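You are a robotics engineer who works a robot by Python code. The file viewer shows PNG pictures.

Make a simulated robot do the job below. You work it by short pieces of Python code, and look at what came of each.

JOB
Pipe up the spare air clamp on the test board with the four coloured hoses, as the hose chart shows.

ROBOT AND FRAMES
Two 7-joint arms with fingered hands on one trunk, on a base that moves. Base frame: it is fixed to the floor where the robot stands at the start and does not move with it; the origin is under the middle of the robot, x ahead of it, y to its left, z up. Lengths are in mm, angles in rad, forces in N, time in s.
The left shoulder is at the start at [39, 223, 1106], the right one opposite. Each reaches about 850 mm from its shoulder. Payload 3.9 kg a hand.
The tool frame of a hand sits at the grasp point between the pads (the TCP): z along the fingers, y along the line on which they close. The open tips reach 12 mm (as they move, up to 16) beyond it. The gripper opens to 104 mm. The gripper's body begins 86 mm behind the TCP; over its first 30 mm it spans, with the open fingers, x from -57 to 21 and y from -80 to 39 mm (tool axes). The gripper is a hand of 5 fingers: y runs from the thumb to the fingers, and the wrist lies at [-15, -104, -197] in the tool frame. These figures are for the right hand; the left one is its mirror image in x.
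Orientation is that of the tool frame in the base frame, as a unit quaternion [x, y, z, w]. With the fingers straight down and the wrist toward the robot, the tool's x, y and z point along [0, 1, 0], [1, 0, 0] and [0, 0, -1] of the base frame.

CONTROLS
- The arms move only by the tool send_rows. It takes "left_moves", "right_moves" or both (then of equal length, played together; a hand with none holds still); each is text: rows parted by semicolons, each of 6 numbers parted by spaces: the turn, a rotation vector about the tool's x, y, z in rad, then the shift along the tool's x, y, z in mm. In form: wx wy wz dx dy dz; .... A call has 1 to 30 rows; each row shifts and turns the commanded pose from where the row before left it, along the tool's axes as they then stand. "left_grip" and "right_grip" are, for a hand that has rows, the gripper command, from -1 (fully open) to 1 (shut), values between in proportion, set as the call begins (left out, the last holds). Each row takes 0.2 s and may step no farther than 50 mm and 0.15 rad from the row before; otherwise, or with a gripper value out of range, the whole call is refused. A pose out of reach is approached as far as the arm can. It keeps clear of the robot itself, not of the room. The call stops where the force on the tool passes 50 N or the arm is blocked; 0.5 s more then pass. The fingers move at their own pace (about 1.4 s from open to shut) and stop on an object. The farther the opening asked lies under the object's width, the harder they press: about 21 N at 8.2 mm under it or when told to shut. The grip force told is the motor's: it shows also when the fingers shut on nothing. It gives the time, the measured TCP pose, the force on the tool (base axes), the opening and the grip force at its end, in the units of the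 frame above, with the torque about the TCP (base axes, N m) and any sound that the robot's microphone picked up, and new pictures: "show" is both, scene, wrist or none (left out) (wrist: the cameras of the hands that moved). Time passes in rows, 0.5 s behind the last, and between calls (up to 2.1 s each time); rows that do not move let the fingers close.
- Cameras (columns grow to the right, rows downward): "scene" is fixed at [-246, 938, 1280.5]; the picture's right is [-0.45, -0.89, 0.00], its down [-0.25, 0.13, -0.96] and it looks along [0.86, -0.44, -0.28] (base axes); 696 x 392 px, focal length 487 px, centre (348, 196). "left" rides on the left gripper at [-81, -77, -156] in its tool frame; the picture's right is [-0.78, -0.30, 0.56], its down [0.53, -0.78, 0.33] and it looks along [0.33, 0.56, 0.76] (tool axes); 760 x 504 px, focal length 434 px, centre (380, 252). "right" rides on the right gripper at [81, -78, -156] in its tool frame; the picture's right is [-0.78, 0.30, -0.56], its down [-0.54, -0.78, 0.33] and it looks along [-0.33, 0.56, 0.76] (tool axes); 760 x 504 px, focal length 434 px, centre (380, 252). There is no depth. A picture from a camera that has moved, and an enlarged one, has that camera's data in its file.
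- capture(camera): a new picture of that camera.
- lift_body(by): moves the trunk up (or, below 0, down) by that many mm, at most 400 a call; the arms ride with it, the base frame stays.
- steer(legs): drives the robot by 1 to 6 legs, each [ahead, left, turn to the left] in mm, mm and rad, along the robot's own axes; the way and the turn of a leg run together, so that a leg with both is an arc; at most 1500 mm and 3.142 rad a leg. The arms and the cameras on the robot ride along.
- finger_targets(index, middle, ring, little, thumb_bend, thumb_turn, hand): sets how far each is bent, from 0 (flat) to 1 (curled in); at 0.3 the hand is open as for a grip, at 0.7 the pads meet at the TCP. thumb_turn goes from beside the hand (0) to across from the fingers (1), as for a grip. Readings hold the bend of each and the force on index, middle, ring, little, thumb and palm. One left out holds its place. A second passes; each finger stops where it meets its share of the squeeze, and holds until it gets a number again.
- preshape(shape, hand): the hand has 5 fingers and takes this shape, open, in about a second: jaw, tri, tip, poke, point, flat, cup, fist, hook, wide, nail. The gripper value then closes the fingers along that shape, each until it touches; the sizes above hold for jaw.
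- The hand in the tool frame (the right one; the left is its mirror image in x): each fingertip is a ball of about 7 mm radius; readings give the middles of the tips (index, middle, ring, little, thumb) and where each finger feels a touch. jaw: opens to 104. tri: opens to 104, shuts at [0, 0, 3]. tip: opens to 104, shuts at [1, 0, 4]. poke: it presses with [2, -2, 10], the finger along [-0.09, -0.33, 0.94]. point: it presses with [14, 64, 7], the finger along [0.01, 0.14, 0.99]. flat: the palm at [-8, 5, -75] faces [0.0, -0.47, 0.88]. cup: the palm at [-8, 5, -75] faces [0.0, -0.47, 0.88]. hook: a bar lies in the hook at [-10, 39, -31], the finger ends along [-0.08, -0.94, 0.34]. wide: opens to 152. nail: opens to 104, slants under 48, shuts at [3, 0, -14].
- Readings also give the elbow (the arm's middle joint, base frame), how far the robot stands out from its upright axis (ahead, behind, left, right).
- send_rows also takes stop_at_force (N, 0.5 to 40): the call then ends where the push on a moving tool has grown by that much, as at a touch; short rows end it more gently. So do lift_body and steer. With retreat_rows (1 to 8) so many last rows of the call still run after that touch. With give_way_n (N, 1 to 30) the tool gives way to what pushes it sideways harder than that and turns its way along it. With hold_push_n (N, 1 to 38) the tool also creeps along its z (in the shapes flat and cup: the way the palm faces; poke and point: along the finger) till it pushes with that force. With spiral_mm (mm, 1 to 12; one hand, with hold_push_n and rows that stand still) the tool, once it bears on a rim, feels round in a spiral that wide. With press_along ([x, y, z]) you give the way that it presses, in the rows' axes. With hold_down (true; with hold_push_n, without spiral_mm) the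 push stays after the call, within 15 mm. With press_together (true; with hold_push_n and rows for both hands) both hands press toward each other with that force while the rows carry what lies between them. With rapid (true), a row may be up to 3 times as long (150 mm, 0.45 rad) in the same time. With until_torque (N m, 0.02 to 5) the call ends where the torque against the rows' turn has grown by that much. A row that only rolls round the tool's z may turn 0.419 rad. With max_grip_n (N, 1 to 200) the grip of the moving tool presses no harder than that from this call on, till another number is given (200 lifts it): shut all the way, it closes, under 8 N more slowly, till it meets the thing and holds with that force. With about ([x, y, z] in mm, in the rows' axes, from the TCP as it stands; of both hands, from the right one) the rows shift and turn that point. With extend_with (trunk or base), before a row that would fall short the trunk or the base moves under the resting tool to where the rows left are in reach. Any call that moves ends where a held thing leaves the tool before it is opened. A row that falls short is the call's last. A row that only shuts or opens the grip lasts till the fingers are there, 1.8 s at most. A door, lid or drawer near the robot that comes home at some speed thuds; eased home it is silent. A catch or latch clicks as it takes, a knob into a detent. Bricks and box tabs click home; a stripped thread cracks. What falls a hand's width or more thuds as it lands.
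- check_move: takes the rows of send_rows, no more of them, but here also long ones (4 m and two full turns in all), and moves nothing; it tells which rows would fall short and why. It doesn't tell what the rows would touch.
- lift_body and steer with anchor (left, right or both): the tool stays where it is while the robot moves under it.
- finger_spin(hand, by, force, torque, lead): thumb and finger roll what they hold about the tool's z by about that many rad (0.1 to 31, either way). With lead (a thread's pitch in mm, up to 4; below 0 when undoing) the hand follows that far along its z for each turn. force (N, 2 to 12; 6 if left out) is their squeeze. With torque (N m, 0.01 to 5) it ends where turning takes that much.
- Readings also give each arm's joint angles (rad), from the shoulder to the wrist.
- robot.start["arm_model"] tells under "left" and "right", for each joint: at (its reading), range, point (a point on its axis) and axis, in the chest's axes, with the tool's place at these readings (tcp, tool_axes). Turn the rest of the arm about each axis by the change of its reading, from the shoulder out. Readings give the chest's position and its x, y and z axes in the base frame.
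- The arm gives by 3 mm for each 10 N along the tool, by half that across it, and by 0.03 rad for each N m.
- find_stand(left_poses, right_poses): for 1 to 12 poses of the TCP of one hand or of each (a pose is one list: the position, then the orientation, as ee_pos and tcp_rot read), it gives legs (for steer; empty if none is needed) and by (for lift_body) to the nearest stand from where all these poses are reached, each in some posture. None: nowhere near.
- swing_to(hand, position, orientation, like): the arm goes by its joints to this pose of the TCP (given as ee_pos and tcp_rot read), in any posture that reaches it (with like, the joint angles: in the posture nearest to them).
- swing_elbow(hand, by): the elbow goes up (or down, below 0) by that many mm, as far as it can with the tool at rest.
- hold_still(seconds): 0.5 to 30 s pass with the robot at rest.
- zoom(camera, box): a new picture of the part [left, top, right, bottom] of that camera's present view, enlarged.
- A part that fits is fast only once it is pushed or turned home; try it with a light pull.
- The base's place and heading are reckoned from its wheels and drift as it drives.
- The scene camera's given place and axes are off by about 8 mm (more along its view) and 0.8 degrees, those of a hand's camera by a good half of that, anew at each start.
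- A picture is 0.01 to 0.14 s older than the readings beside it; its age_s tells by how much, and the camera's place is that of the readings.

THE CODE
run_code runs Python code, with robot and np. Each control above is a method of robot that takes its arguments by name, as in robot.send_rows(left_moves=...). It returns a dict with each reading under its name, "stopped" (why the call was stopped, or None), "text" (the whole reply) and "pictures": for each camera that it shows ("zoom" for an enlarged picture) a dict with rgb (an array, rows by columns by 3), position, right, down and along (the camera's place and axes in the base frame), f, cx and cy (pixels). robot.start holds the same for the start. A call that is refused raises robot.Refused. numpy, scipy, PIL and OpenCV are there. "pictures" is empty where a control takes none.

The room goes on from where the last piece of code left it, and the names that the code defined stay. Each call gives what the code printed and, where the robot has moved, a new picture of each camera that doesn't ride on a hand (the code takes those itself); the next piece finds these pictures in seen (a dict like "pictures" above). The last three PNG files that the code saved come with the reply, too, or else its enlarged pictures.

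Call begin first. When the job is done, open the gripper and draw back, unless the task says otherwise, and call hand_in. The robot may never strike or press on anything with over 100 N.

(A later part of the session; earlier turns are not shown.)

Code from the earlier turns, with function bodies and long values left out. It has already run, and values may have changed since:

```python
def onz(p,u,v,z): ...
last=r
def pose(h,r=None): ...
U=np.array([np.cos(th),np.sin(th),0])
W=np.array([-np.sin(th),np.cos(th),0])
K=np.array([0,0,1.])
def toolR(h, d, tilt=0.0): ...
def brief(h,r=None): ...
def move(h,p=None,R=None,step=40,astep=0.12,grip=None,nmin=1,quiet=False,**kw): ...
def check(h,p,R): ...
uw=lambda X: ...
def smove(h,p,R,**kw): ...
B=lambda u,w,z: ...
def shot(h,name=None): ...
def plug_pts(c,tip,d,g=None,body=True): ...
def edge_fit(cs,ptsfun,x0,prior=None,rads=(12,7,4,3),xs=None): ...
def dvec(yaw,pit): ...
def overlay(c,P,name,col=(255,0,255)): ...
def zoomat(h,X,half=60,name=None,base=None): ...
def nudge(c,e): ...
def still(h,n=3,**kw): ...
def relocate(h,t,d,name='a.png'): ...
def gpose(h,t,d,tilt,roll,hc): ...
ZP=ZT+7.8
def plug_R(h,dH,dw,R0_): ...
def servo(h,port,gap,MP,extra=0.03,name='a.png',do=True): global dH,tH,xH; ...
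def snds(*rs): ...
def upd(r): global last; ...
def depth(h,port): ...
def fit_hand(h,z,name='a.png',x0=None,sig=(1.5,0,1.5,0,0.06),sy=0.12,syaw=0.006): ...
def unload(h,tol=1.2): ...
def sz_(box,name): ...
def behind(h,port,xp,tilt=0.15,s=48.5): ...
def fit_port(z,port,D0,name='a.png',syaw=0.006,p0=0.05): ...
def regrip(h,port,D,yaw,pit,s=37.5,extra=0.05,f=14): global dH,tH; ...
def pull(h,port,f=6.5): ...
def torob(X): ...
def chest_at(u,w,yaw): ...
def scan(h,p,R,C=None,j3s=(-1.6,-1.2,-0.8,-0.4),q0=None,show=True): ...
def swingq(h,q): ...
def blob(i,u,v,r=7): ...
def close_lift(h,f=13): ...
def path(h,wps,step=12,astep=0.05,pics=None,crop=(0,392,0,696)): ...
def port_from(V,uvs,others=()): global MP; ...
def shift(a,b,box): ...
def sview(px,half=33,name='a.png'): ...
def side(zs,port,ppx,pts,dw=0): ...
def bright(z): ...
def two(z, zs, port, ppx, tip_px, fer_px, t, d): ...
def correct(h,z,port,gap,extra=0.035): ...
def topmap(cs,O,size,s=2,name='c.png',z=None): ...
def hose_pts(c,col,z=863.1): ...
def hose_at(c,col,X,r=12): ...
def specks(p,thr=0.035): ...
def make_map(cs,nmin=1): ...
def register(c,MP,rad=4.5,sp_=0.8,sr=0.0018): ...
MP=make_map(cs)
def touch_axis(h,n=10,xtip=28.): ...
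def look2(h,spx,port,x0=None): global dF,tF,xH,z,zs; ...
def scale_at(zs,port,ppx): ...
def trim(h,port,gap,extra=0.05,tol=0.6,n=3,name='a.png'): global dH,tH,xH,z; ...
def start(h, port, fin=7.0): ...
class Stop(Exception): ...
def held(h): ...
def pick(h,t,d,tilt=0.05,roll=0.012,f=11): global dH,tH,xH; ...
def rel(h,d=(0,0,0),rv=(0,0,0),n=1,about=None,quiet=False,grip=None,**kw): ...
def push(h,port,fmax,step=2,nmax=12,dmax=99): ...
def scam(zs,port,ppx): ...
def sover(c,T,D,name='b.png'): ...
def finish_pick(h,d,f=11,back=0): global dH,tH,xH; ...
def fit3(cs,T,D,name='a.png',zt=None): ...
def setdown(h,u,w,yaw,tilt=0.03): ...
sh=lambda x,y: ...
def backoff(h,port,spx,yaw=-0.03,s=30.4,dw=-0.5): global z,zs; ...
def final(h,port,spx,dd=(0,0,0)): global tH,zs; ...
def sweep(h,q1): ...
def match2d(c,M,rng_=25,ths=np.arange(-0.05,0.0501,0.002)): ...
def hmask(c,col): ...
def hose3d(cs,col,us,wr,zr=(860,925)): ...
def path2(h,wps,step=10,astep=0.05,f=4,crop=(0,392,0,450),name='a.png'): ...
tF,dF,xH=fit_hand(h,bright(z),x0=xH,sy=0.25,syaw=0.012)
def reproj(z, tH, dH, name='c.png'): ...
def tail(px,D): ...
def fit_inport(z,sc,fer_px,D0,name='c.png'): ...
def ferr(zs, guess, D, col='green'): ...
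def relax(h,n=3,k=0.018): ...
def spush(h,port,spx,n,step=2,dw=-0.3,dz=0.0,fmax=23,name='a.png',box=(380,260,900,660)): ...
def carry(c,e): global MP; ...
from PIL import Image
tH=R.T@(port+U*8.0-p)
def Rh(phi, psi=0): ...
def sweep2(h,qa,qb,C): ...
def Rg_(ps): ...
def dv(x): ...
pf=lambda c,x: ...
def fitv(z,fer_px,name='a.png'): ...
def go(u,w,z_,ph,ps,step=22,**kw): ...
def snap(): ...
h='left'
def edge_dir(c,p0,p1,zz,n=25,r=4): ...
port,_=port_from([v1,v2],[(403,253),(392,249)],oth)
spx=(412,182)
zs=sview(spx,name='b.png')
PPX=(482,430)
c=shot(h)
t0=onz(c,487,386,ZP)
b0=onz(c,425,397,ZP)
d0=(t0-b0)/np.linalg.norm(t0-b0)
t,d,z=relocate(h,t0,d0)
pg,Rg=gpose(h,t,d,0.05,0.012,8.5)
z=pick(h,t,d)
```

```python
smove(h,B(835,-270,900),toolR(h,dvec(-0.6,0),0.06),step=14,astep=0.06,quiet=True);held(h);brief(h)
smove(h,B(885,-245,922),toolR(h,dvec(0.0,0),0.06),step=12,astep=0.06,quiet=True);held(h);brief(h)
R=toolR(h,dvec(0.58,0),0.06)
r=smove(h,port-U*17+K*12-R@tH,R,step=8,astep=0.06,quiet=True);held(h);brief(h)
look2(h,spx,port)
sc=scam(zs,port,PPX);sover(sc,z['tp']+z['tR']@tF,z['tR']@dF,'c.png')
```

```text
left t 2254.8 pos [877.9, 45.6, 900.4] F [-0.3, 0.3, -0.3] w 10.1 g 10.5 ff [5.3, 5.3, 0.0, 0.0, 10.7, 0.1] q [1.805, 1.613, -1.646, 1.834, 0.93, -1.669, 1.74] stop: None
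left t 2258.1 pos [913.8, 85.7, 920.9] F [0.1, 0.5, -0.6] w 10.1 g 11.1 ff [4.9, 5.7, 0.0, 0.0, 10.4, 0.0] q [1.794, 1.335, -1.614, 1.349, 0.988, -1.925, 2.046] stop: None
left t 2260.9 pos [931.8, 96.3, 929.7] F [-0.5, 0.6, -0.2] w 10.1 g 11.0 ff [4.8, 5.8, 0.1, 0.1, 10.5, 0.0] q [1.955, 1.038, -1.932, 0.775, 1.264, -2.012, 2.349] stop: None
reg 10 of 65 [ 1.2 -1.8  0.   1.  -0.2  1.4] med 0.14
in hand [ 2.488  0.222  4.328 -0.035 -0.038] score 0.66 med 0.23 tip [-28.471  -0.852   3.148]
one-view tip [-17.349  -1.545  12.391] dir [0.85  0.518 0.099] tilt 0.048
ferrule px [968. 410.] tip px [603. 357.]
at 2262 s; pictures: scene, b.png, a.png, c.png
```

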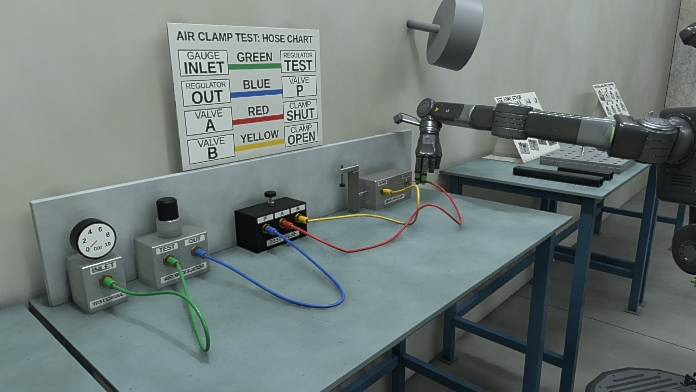

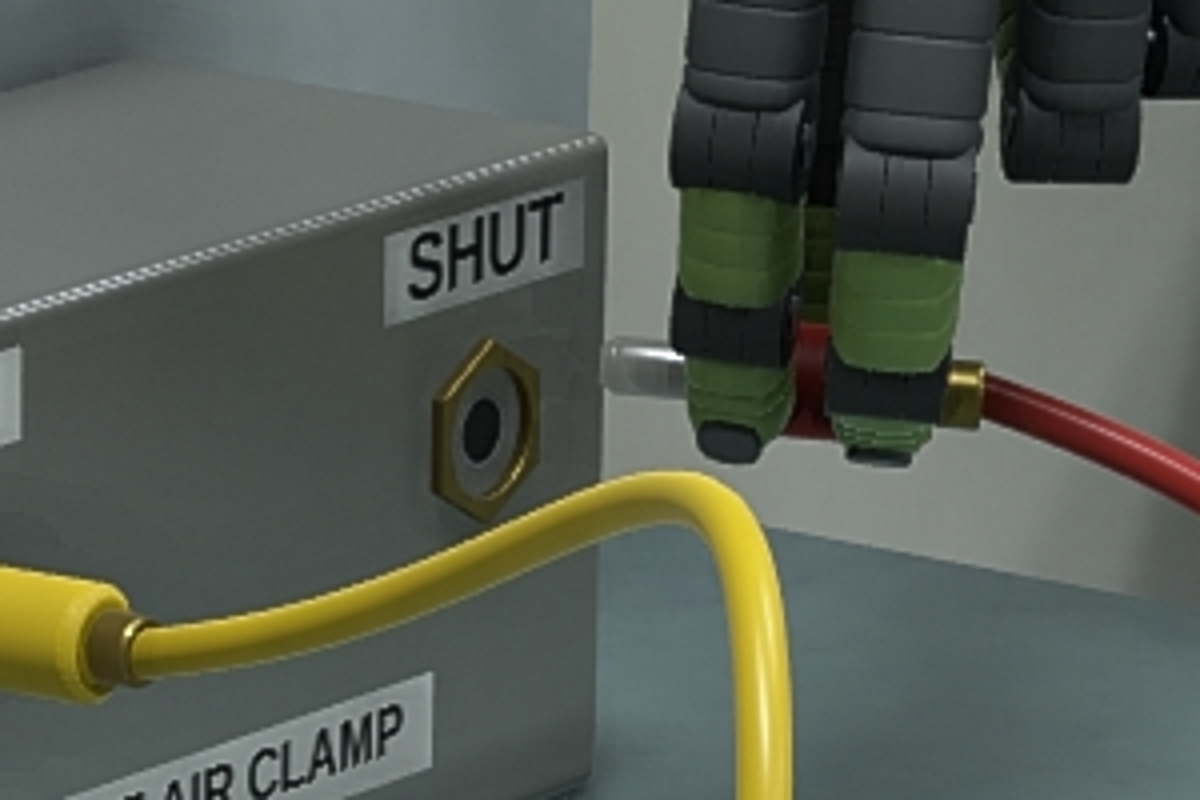

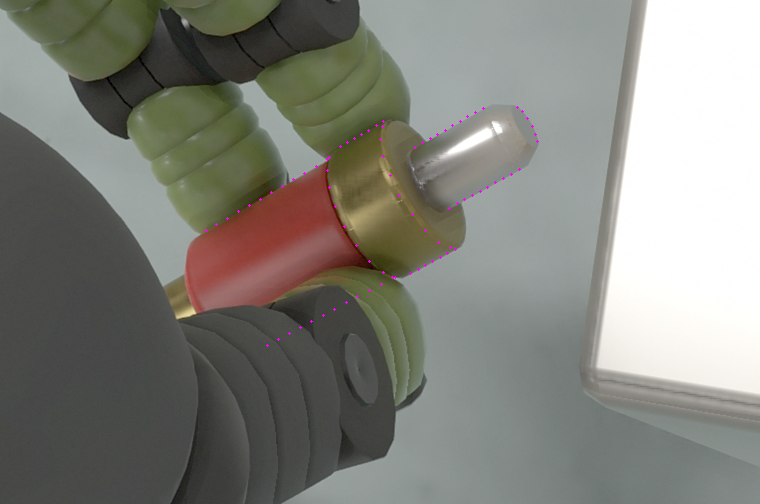

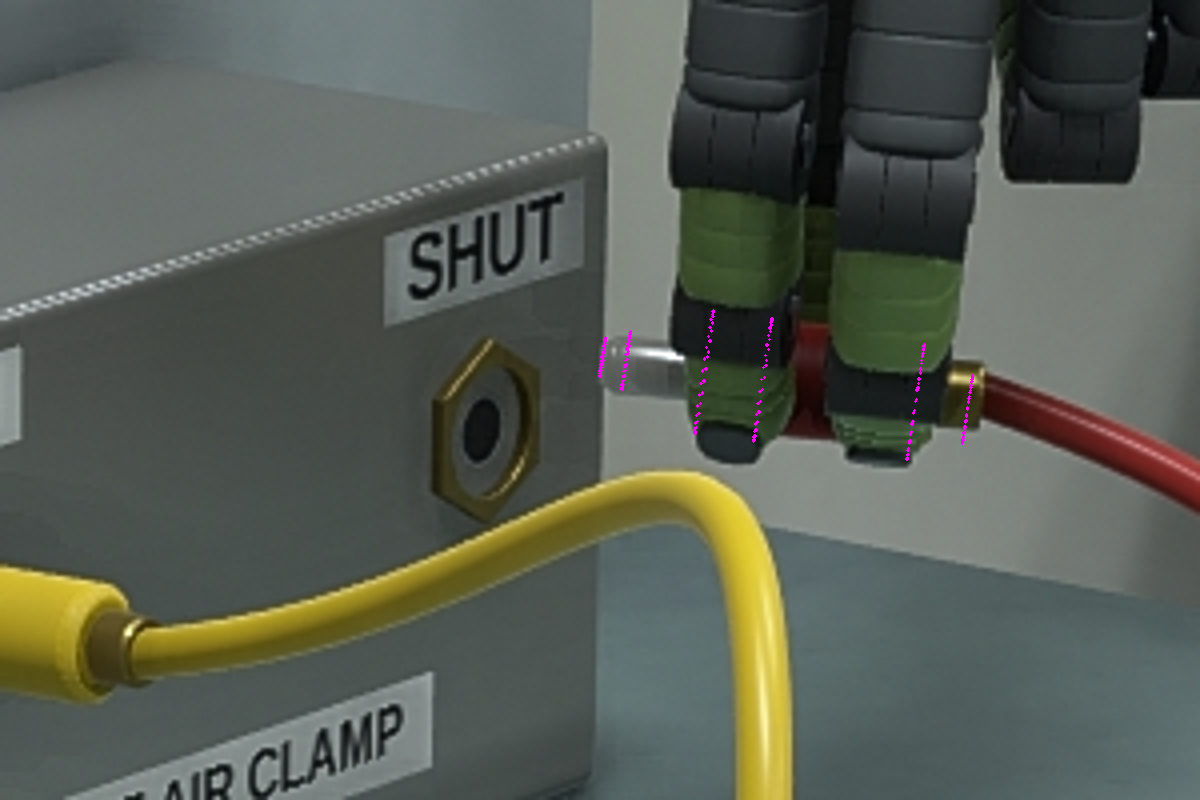

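```python
t2,d2=two(z,zs,port,PPX,(603,364),(972,396),tF,dF)
tH,dH=reproj(z,t2,d2,'c.png')
Rn=plug_R(h,dH,dvec(0,0.035),toolR(h,dvec(0,0),0.08));print('tilt',Rn[:,2]@U, 'roll',Rn[2,1])
smove(h,port-U*9-Rn@tH,Rn,step=8,astep=0.05,quiet=True);held(h);brief(h)
upd(robot.hold_still(seconds=0.5));zs=sview(spx,name=None);c=shot(h);e=register(c,MP);z=nudge(zoomat(h,pose(h)[0]+U*12,65,None,c),e)
overlay(bright(z),plug_pts(z,z['tp']+z['tR']@tH,z['tR']@dH)[0],'a.png')
sc=scam(zs,port,PPX);sover(sc,z['tp']+z['tR']@tH,z['tR']@dH,'b.png');print(uw(z['tp']+z['tR']@tH-port),uw(z['tR']@dH),last[h+'_touch'])
```

```text
two-view tip [-17.745  -1.34   11.534] dir [0.839 0.542 0.044] tool [-28.201  -0.469   3.992] [-1.    -0.01   0.018]
refit [-28.256  -0.473   3.992] [-1.    -0.009  0.018] moved [-0.056 -0.005  0.   ]
tilt 0.052693572195214394 roll -0.00018373659632080826
left t 2264.3 pos [933.2, 112.2, 917.1] F [0.1, 0.3, -1.2] w 10.8 g 11.3 ff [4.5, 5.7, 0.1, 0.0, 10.2, 0.0] q [2.023, 1.271, -1.93, 1.182, 1.066, -1.805, 1.995] stop: None
reg 16 of 56 [ 0.3 -1.2  0.6  1.   0.6  2. ] med 0.11
ferrule px [838. 516.] tip px [536. 439.]
[-8.189 -0.416  0.132] [0.999 0.003 0.038] [[-8.9, 6.1, 4.0], [8.9, 6.3, 3.4], None, None, [0.7, -9.8, 2.4]]
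at 2265 s; pictures: scene, c.png, a.png, b.png
```

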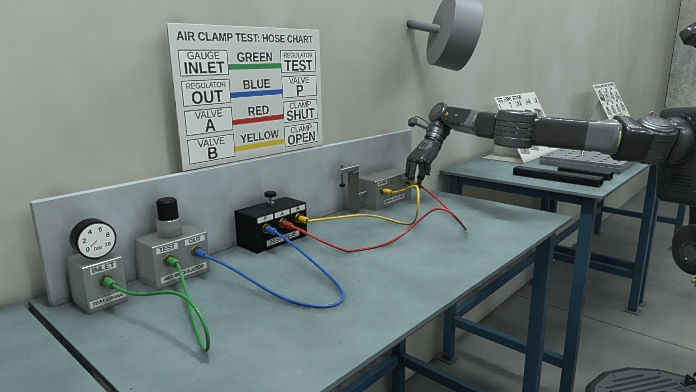

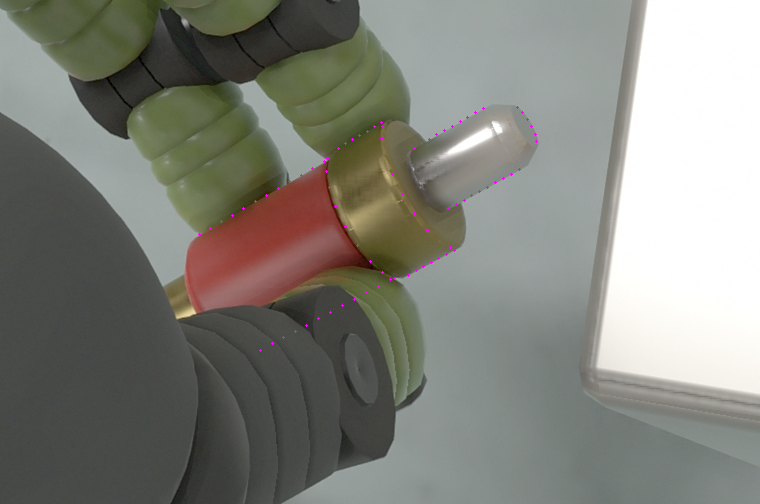

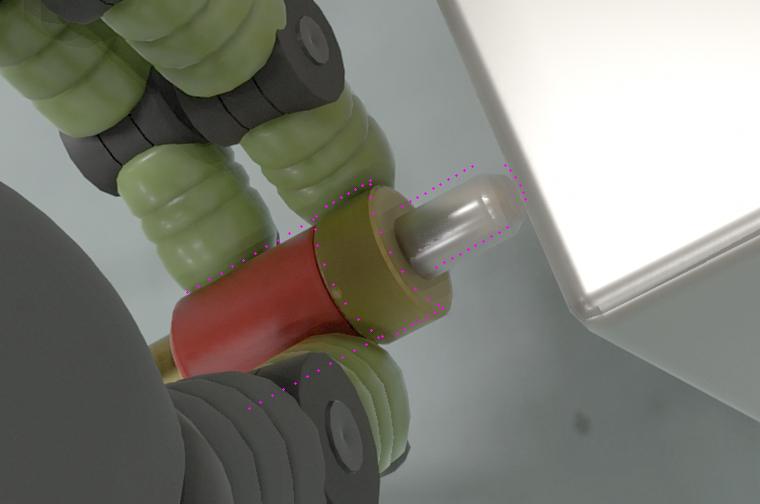

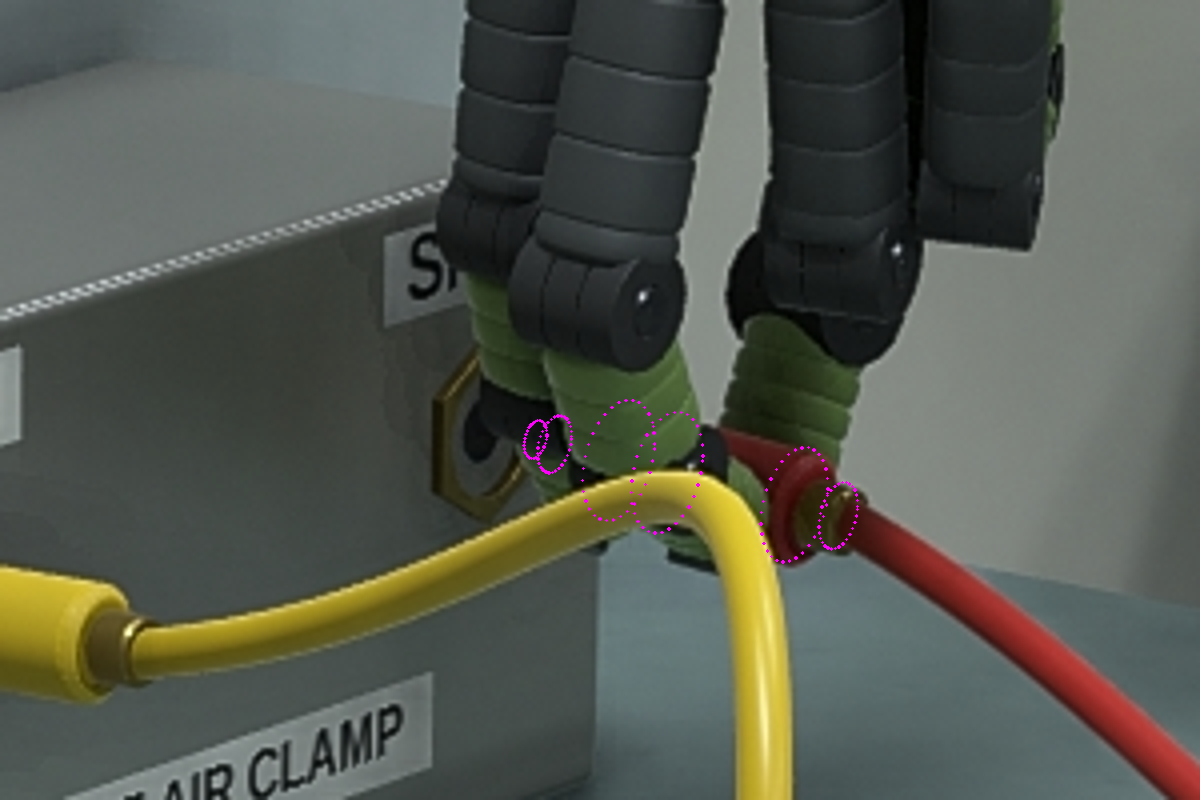

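```python
tH,dH=reproj(z,tH,dH,'c.png')
correct(h,z,port,5,extra=0.03)
upd(robot.hold_still(seconds=0.5));c=shot(h);e=register(c,MP);z=nudge(zoomat(h,pose(h)[0]+U*12,65,None,c),e)
tH,dH=reproj(z,tH,dH,'c.png')
z=trim(h,port,5,tol=0.5);held(h)
rel(h,U*3.5,n=2,quiet=True)
ok=start(h,port);print(ok)
zs=sview(spx,name=None);sc=scam(zs,port,PPX);p,R=pose(h);sover(sc,port+U*depth(h,port),U,'b.png');brief(h)
```

```text
refit [-27.532  -1.589   3.992] [-0.999 -0.033  0.018] moved [ 0.725 -1.116  0.   ]
err [ 3.9    1.54  -0.091] rv [-0.001  0.008  0.022]
left t 2265.9 pos [ 915.6 -224.9  917. ] F [ 0.4  0.  -1. ] w 10.8 ff [4.8, 5.6, 0.0, 0.1, 10.2] 
reg 11 of 59 [ 0.8 -2.1 -0.1 -0.5 -0.6  1. ] med 0.1
refit [-27.93   -1.049   3.992] [-1.    -0.014  0.018] moved [-0.398  0.54   0.   ]
reg 13 of 61 [ 0.8 -2.3 -0.1 -0.1 -0.   0.3] med 0.15
   trim err [ 0.5 -0.2  0.4] dir [1.    0.014 0.025]
  depth -0.4 F [-0.2 -0.2 -0.9] ff [4.9, 5.5, 0.1, 0.0, 10.2] 
  depth 2.0 F [-0.1  0.  -0.5] ff [4.8, 5.3, 0.0, 0.0, 9.9] 
  depth 2.4 F [ 0.  -0.6 -0.4] ff [4.3, 5.4, 0.0, 0.0, 10.2] 
  depth 2.7 F [-2.2 -0.2 -1. ] ff [4.0, 5.8, 0.1, 0.0, 10.3] 
  depth 3.9 F [-3.2 -0.4 -0.7] ff [4.1, 5.9, 0.0, 0.0, 10.2] 
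True
ferrule px [757. 487.] tip px [457. 425.]
left t 2273.7 pos [943.4, 118.5, 918.8] F [-2.5, -1.3, -0.5] w 10.7 g 10.9 ff [4.1, 5.9, 0.0, 0.0, 10.2, 0.0] q [1.993, 1.21, -1.941, 1.063, 1.096, -1.773, 1.965] stop: None
at 2274 s; pictures: scene, c.png, b.png
```

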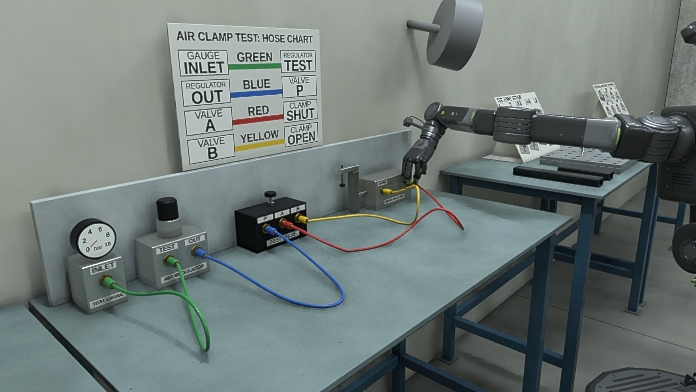

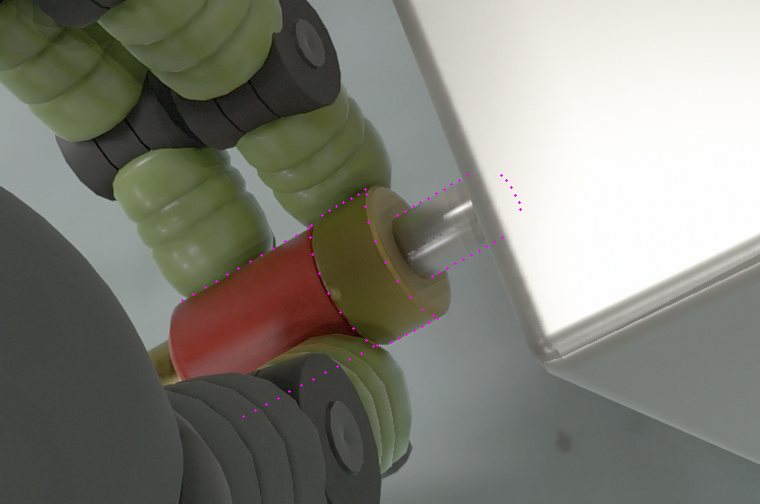

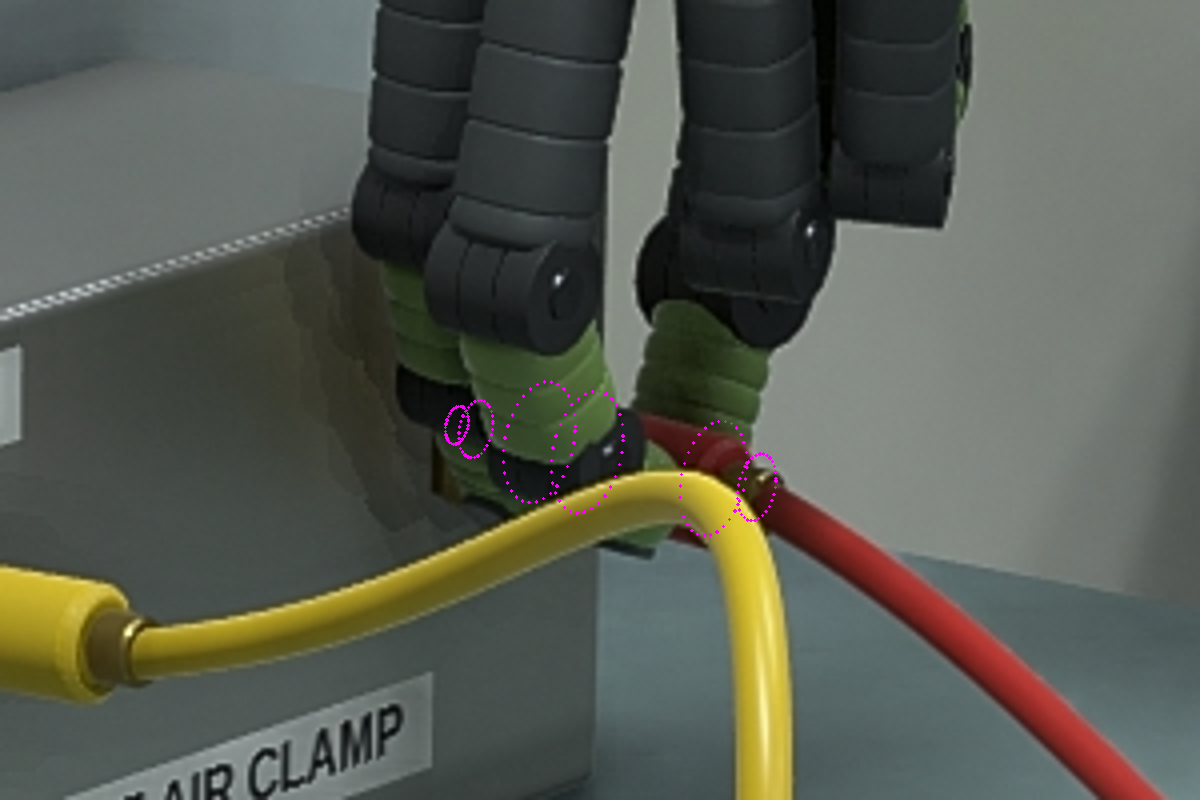

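```python
rel(h,K*0.5,n=2,quiet=True)
still(h,4,grip=1,max_grip_n=200)
ok=spush(h,port,spx,6,step=1.5,dw=0,dz=0.0,fmax=11,box=(480,300,980,660));print(ok,depth(h,port),last[h+'_touch']);brief(h)
```

```text
left t 2275.1 pos [ 925.2 -225.4  918.5] Fm [-3.  -0.7 -1.1] w 9.1 ff [8.8, 10.7, 0.0, 0.1, 20.4] [[-7.5, 6.0, 3.6], [9.6, 6.6, 3.1], None, None, [1.1, -7.5, 3.1]] 
   [-23.2   1.6   2.7] F [-4.6 -0.8 -1.1] [] 
   [-20.3   1.9   3.7] F [-4.1 -1.4 -1.4] [] 
   [-19.8   2.1   3.5] F [-4.9 -1.3 -1.3] [] 
   [-20.1   2.2   3.9] F [-7.1 -1.4 -1. ] [] 
   [-19.5   2.4   3.9] F [-8.6 -1.4 -0.9] [] 
   [-19.2   2.4   3.5] F [-10.   -1.6  -1.1] [] 
False 8.9 [[-8.1, 5.8, 4.3], [8.8, 6.8, 2.9], None, None, [0.7, -7.9, 2.9]]
left t 2282.3 pos [947.9, 120.7, 918.4] F [-8.4, -4.8, -0.7] w 8.8 g 21.1 ff [8.2, 10.6, 0.1, 0.1, 20.9, 0.0] q [1.977, 1.182, -1.936, 1.007, 1.101, -1.761, 1.939] stop: None
at 2282 s; pictures: scene, a.png
```

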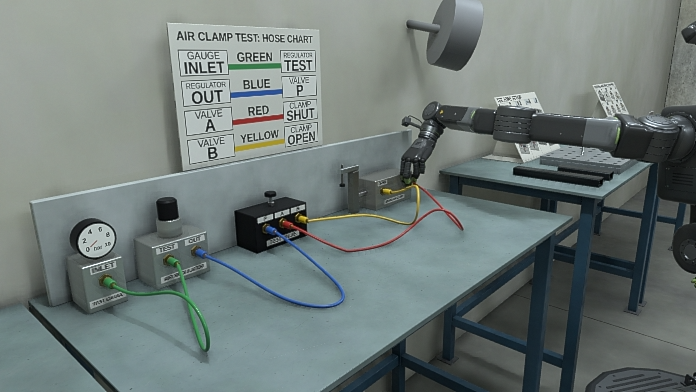

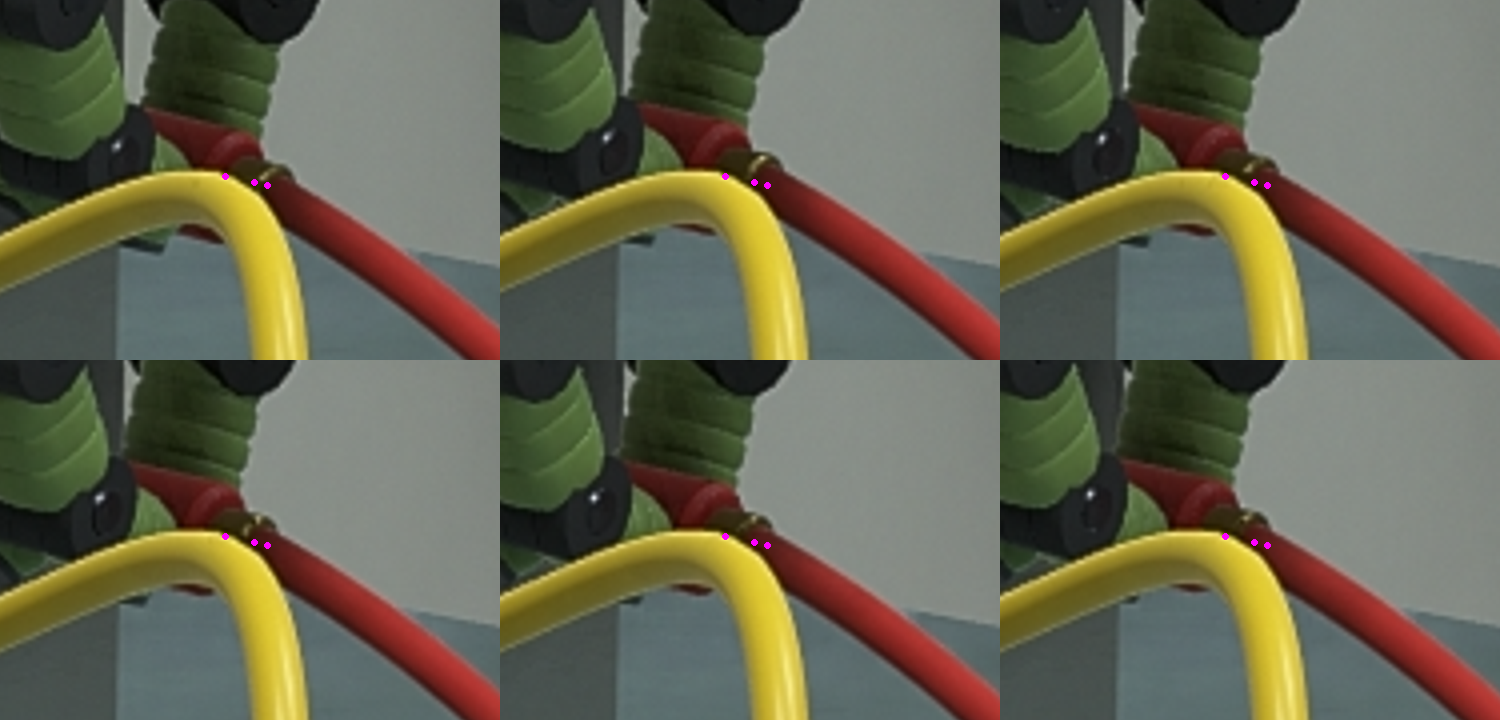

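```python
backoff(h,port,spx);brief(h)
sc=scam(zs,port,PPX);sover(sc,port+U*8.3,U,'b.png')
```

```text
unloaded [-1.2 -2.1 -0.6] [ 928.078 -225.289  917.4  ]
left t 2288.2 pos [ 927.9 -225.7  918.4] Fm [ 0.1 -0.5  0. ] w 22.2 ff [0.0, 0.0, 0.1, 0.0, 0.1] None 
reg 13 of 66 [ 0.  -1.6  0.7  0.8  0.9  0. ] med 0.1
dd [ 0.006 -0.792 -0.206]
reg 12 of 66 [ 0.3 -1.   0.7  0.   0.7 -0. ] med 0.08
[-30.6    -0.282   1.477]
left t 2291.0 pos [937.0, 115.2, 915.9] F [0.5, -0.3, 0.1] w 22.2 g 0.0 ff [0.0, 0.0, 0.0, 0.0, 0.1, 0.1] q [1.997, 1.262, -1.923, 1.166, 1.065, -1.778, 2.039] stop: None
ferrule px [728. 481.] tip px [429. 419.]
at 2291 s; pictures: scene, c.png, b.png
```

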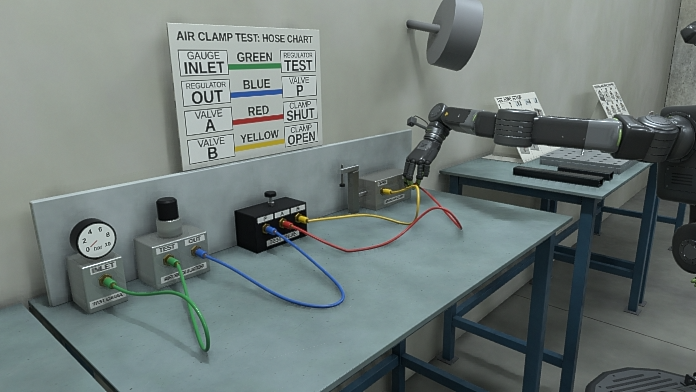

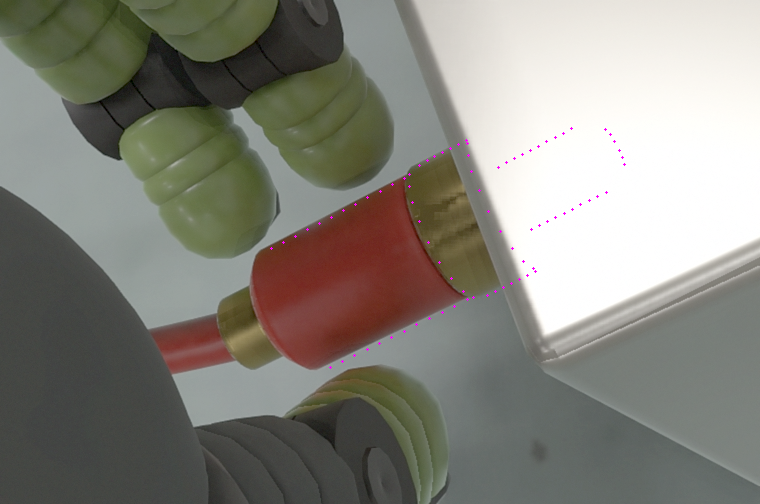

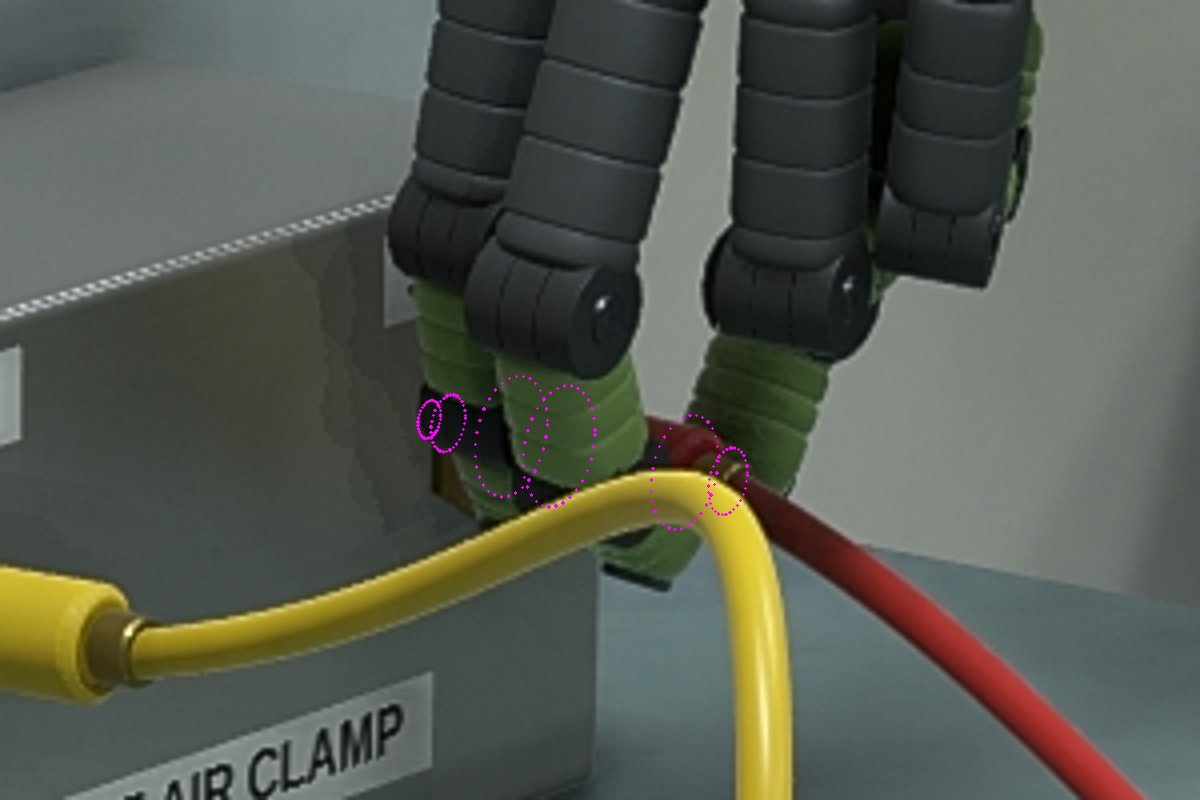

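```python
rel(h,K*0.6,n=2,quiet=True)
still(h,6,grip=1,max_grip_n=14);still(h,4,grip=1,max_grip_n=200)
p,R=pose(h);tH=R.T@(port+U*8.0-p)
ok=spush(h,port,spx,10,step=2,dw=-0.25,dz=0.0,fmax=23,box=(480,300,980,660));print(ok,depth(h,port));brief(h)
```

```text
left t 2293.7 pos [ 916.3 -225.4  916.2] Fm [-0.3  0.6  0.3] w 5.0 ff [8.5, 5.7, 0.1, 0.0, 13.4] [[-10.1, 6.3, 4.4], [7.5, 4.2, 4.0], None, None, [0.2, -7.9, 2.6]] 
left t 2294.6 pos [ 918.1 -227.   916.9] Fm [-0.1  1.   0.4] w 3.7 ff [12.4, 8.8, 0.1, 0.1, 21.2] [[-9.4, 6.9, 4.5], [10.3, 5.7, 4.9], None, None, [0.4, -7.9, 3.6]] 
   [-29.5   0.2   2. ] F [-3.1  0.6 -0.2] [] 
   [-29.   -0.1   1.2] F [-6.3  0.3 -0.1] [] 
   [-29.2   0.7   2.2] F [-10.    1.5   0. ] [] 
   [-27.7  -0.5   1.3] F [-12.8   1.7  -0.2] [] 
   [-26.8   0.9   1.9] F [-16.3   1.5   0. ] [] 
   [-26.9   0.8   1.8] F [-18.7   2.6   0.2] [] 
   [-24.7   1.7   1.5] F [-22.    3.   -0.3] [] 
  NEW heard snap
   [-21.9   0.    3.3] F [-18.6   3.1   1.1] ['heard: snap'] 
True 15.9
left t 2304.0 pos [946.2, 117.5, 918.2] F [-18.2, -4.3, 0.7] w 3.9 g 20.9 ff [12.7, 16.7, 0.1, 0.1, 20.8, 0.1] q [1.967, 1.206, -1.918, 1.063, 1.079, -1.763, 2.004] stop: None
at 2304 s; pictures: scene, a.png
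```

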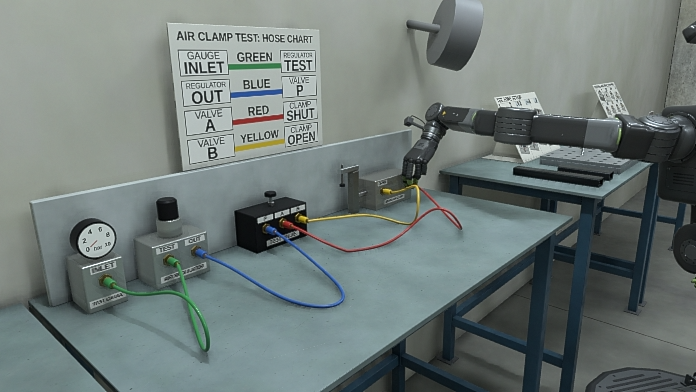

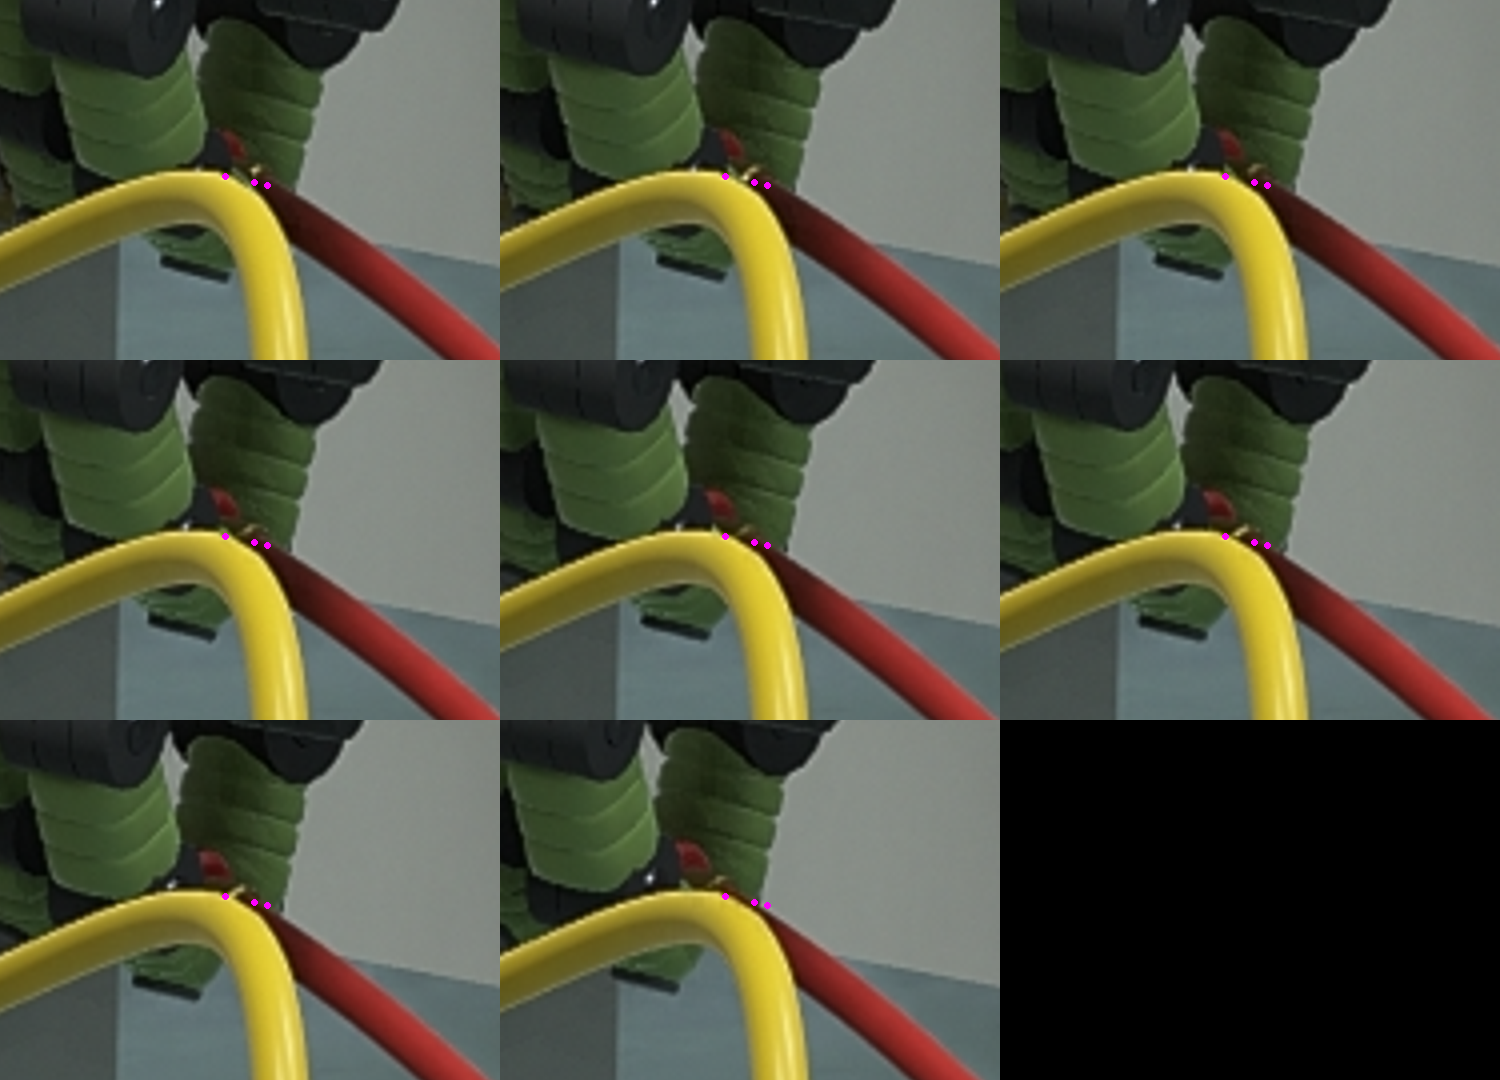

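```python
unload(h);pull(h,port);unload(h);still(h,4,grip=0.58);p,R=pose(h)
move(h,p+K*25-U*4,R,step=6,quiet=True);move(h,p+K*70-U*70,toolR(h,dvec(-0.6,0),0.15),step=15,astep=0.07,grip=0.5);zs=sview(spx,name='b.png')
upd(robot.hold_still(seconds=0.5));c=shot(h);Image.fromarray(c['rgb']).save('a.png')
```

```text
unloaded [-0.6  3.5  0.8] [ 924.265 -227.154  917.3  ]
  pull depth 14.6 [2.3 3.3 0.6] []
  pull depth 13.2 [4.6 3.3 0.6] []
  pull depth 10.8 [5.5 3.3 0.5] []
  pull depth 10.3 [8.4 3.8 0.7] []
unloaded [-0.2  1.8  0.2] [ 921.15  -229.713  916.4  ]
left t 2317.3 pos [ 921.3 -230.2  916.2] Fm [-0.   0.6 -0. ] w 22.3 ff [0.1, 0.0, 0.0, 0.0, 0.0] None 
left t 2322.1 pos [877.3, 87.9, 985.4] F [-0.4, 0.0, -0.3] w 25.7 g 0.0 ff [0.0, 0.0, 0.1, 0.0, 0.0, 0.0] q [2.175, 1.658, -1.721, 1.744, 0.92, -1.751, 1.508] stop: None
at 2323 s; pictures: scene, b.png, a.png
```

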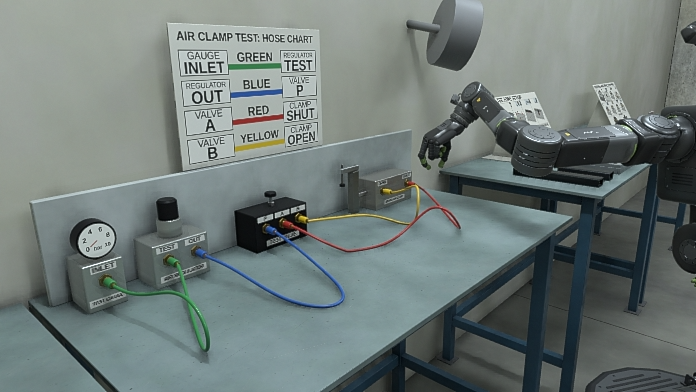

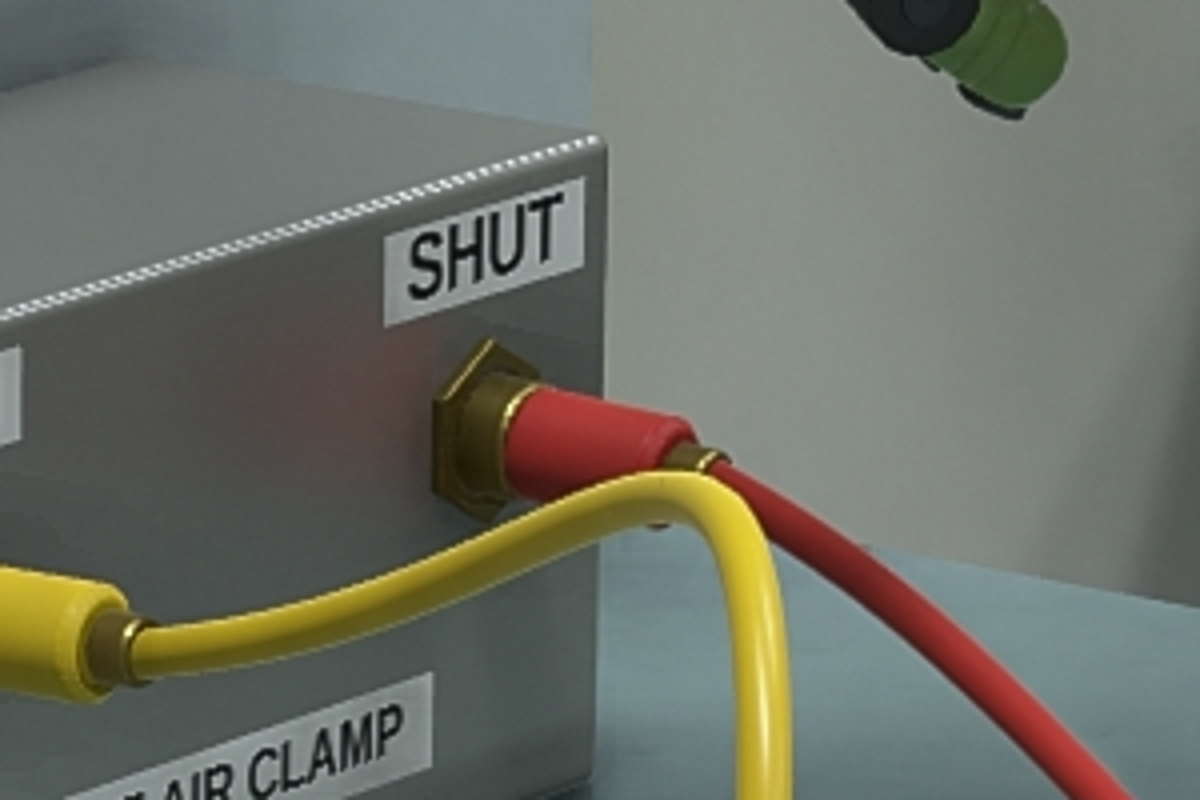

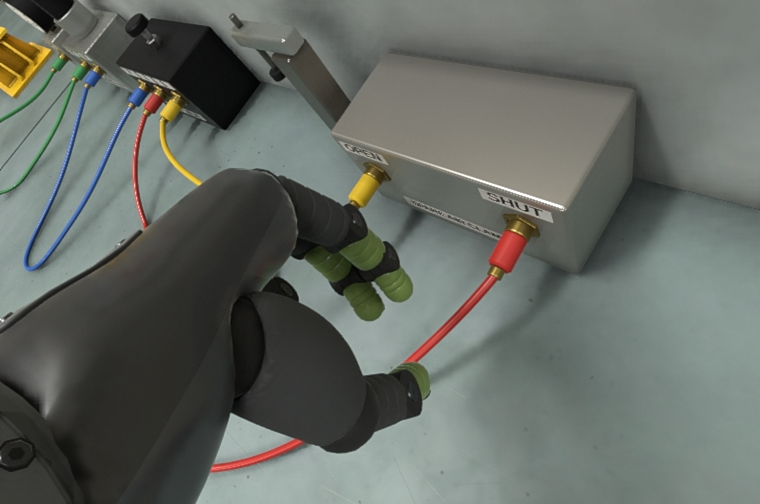

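```python
e=register(c,MP);zr=nudge(zoomat(h,port-U*18,45,None,c),e)
pfD=lambda c,x: plug_pts(c,port+U*x[0]+W*x[1]+K*x[2],dvec(x[3],x[4]))
x,m=edge_fit([bright(zr)],pfD,[12,0,0,0,0],prior=lambda x:[x[1]/0.3,x[2]/0.3,x[3]/0.03,x[4]/0.03],rads=(12,7,4,3),xs=[1,1,1,.03,.03]);print('red SHUT depth',x.round(2))
overlay(bright(zr),pfD(zr,x)[0],'c.png')
smove(h,B(780,-300,1050),toolR(h,dvec(-0.7,0),0.2),step=20,astep=0.07,quiet=True)
upd(robot.lift_body(by=70))
ims=[robot.zoom(camera='scene',box=b)['pictures']['zoom']['rgb'] for b in ([62,250,162,306],[140,228,240,284],[235,196,335,252],[350,162,450,218])]
Image.fromarray(np.vstack([np.hstack(ims[:2]),np.hstack(ims[2:])])).save('a.png')
zc=sz_([150,15,440,178],'b.png')
```

```text
reg 18 of 66 [-1.1  0.5 -1.6  0.3  0.7  2.4] med 0.11
red SHUT depth [11.48  0.29 -0.15  0.04 -0.01]
at 2326 s; pictures: scene, c.png, a.png, b.png
```

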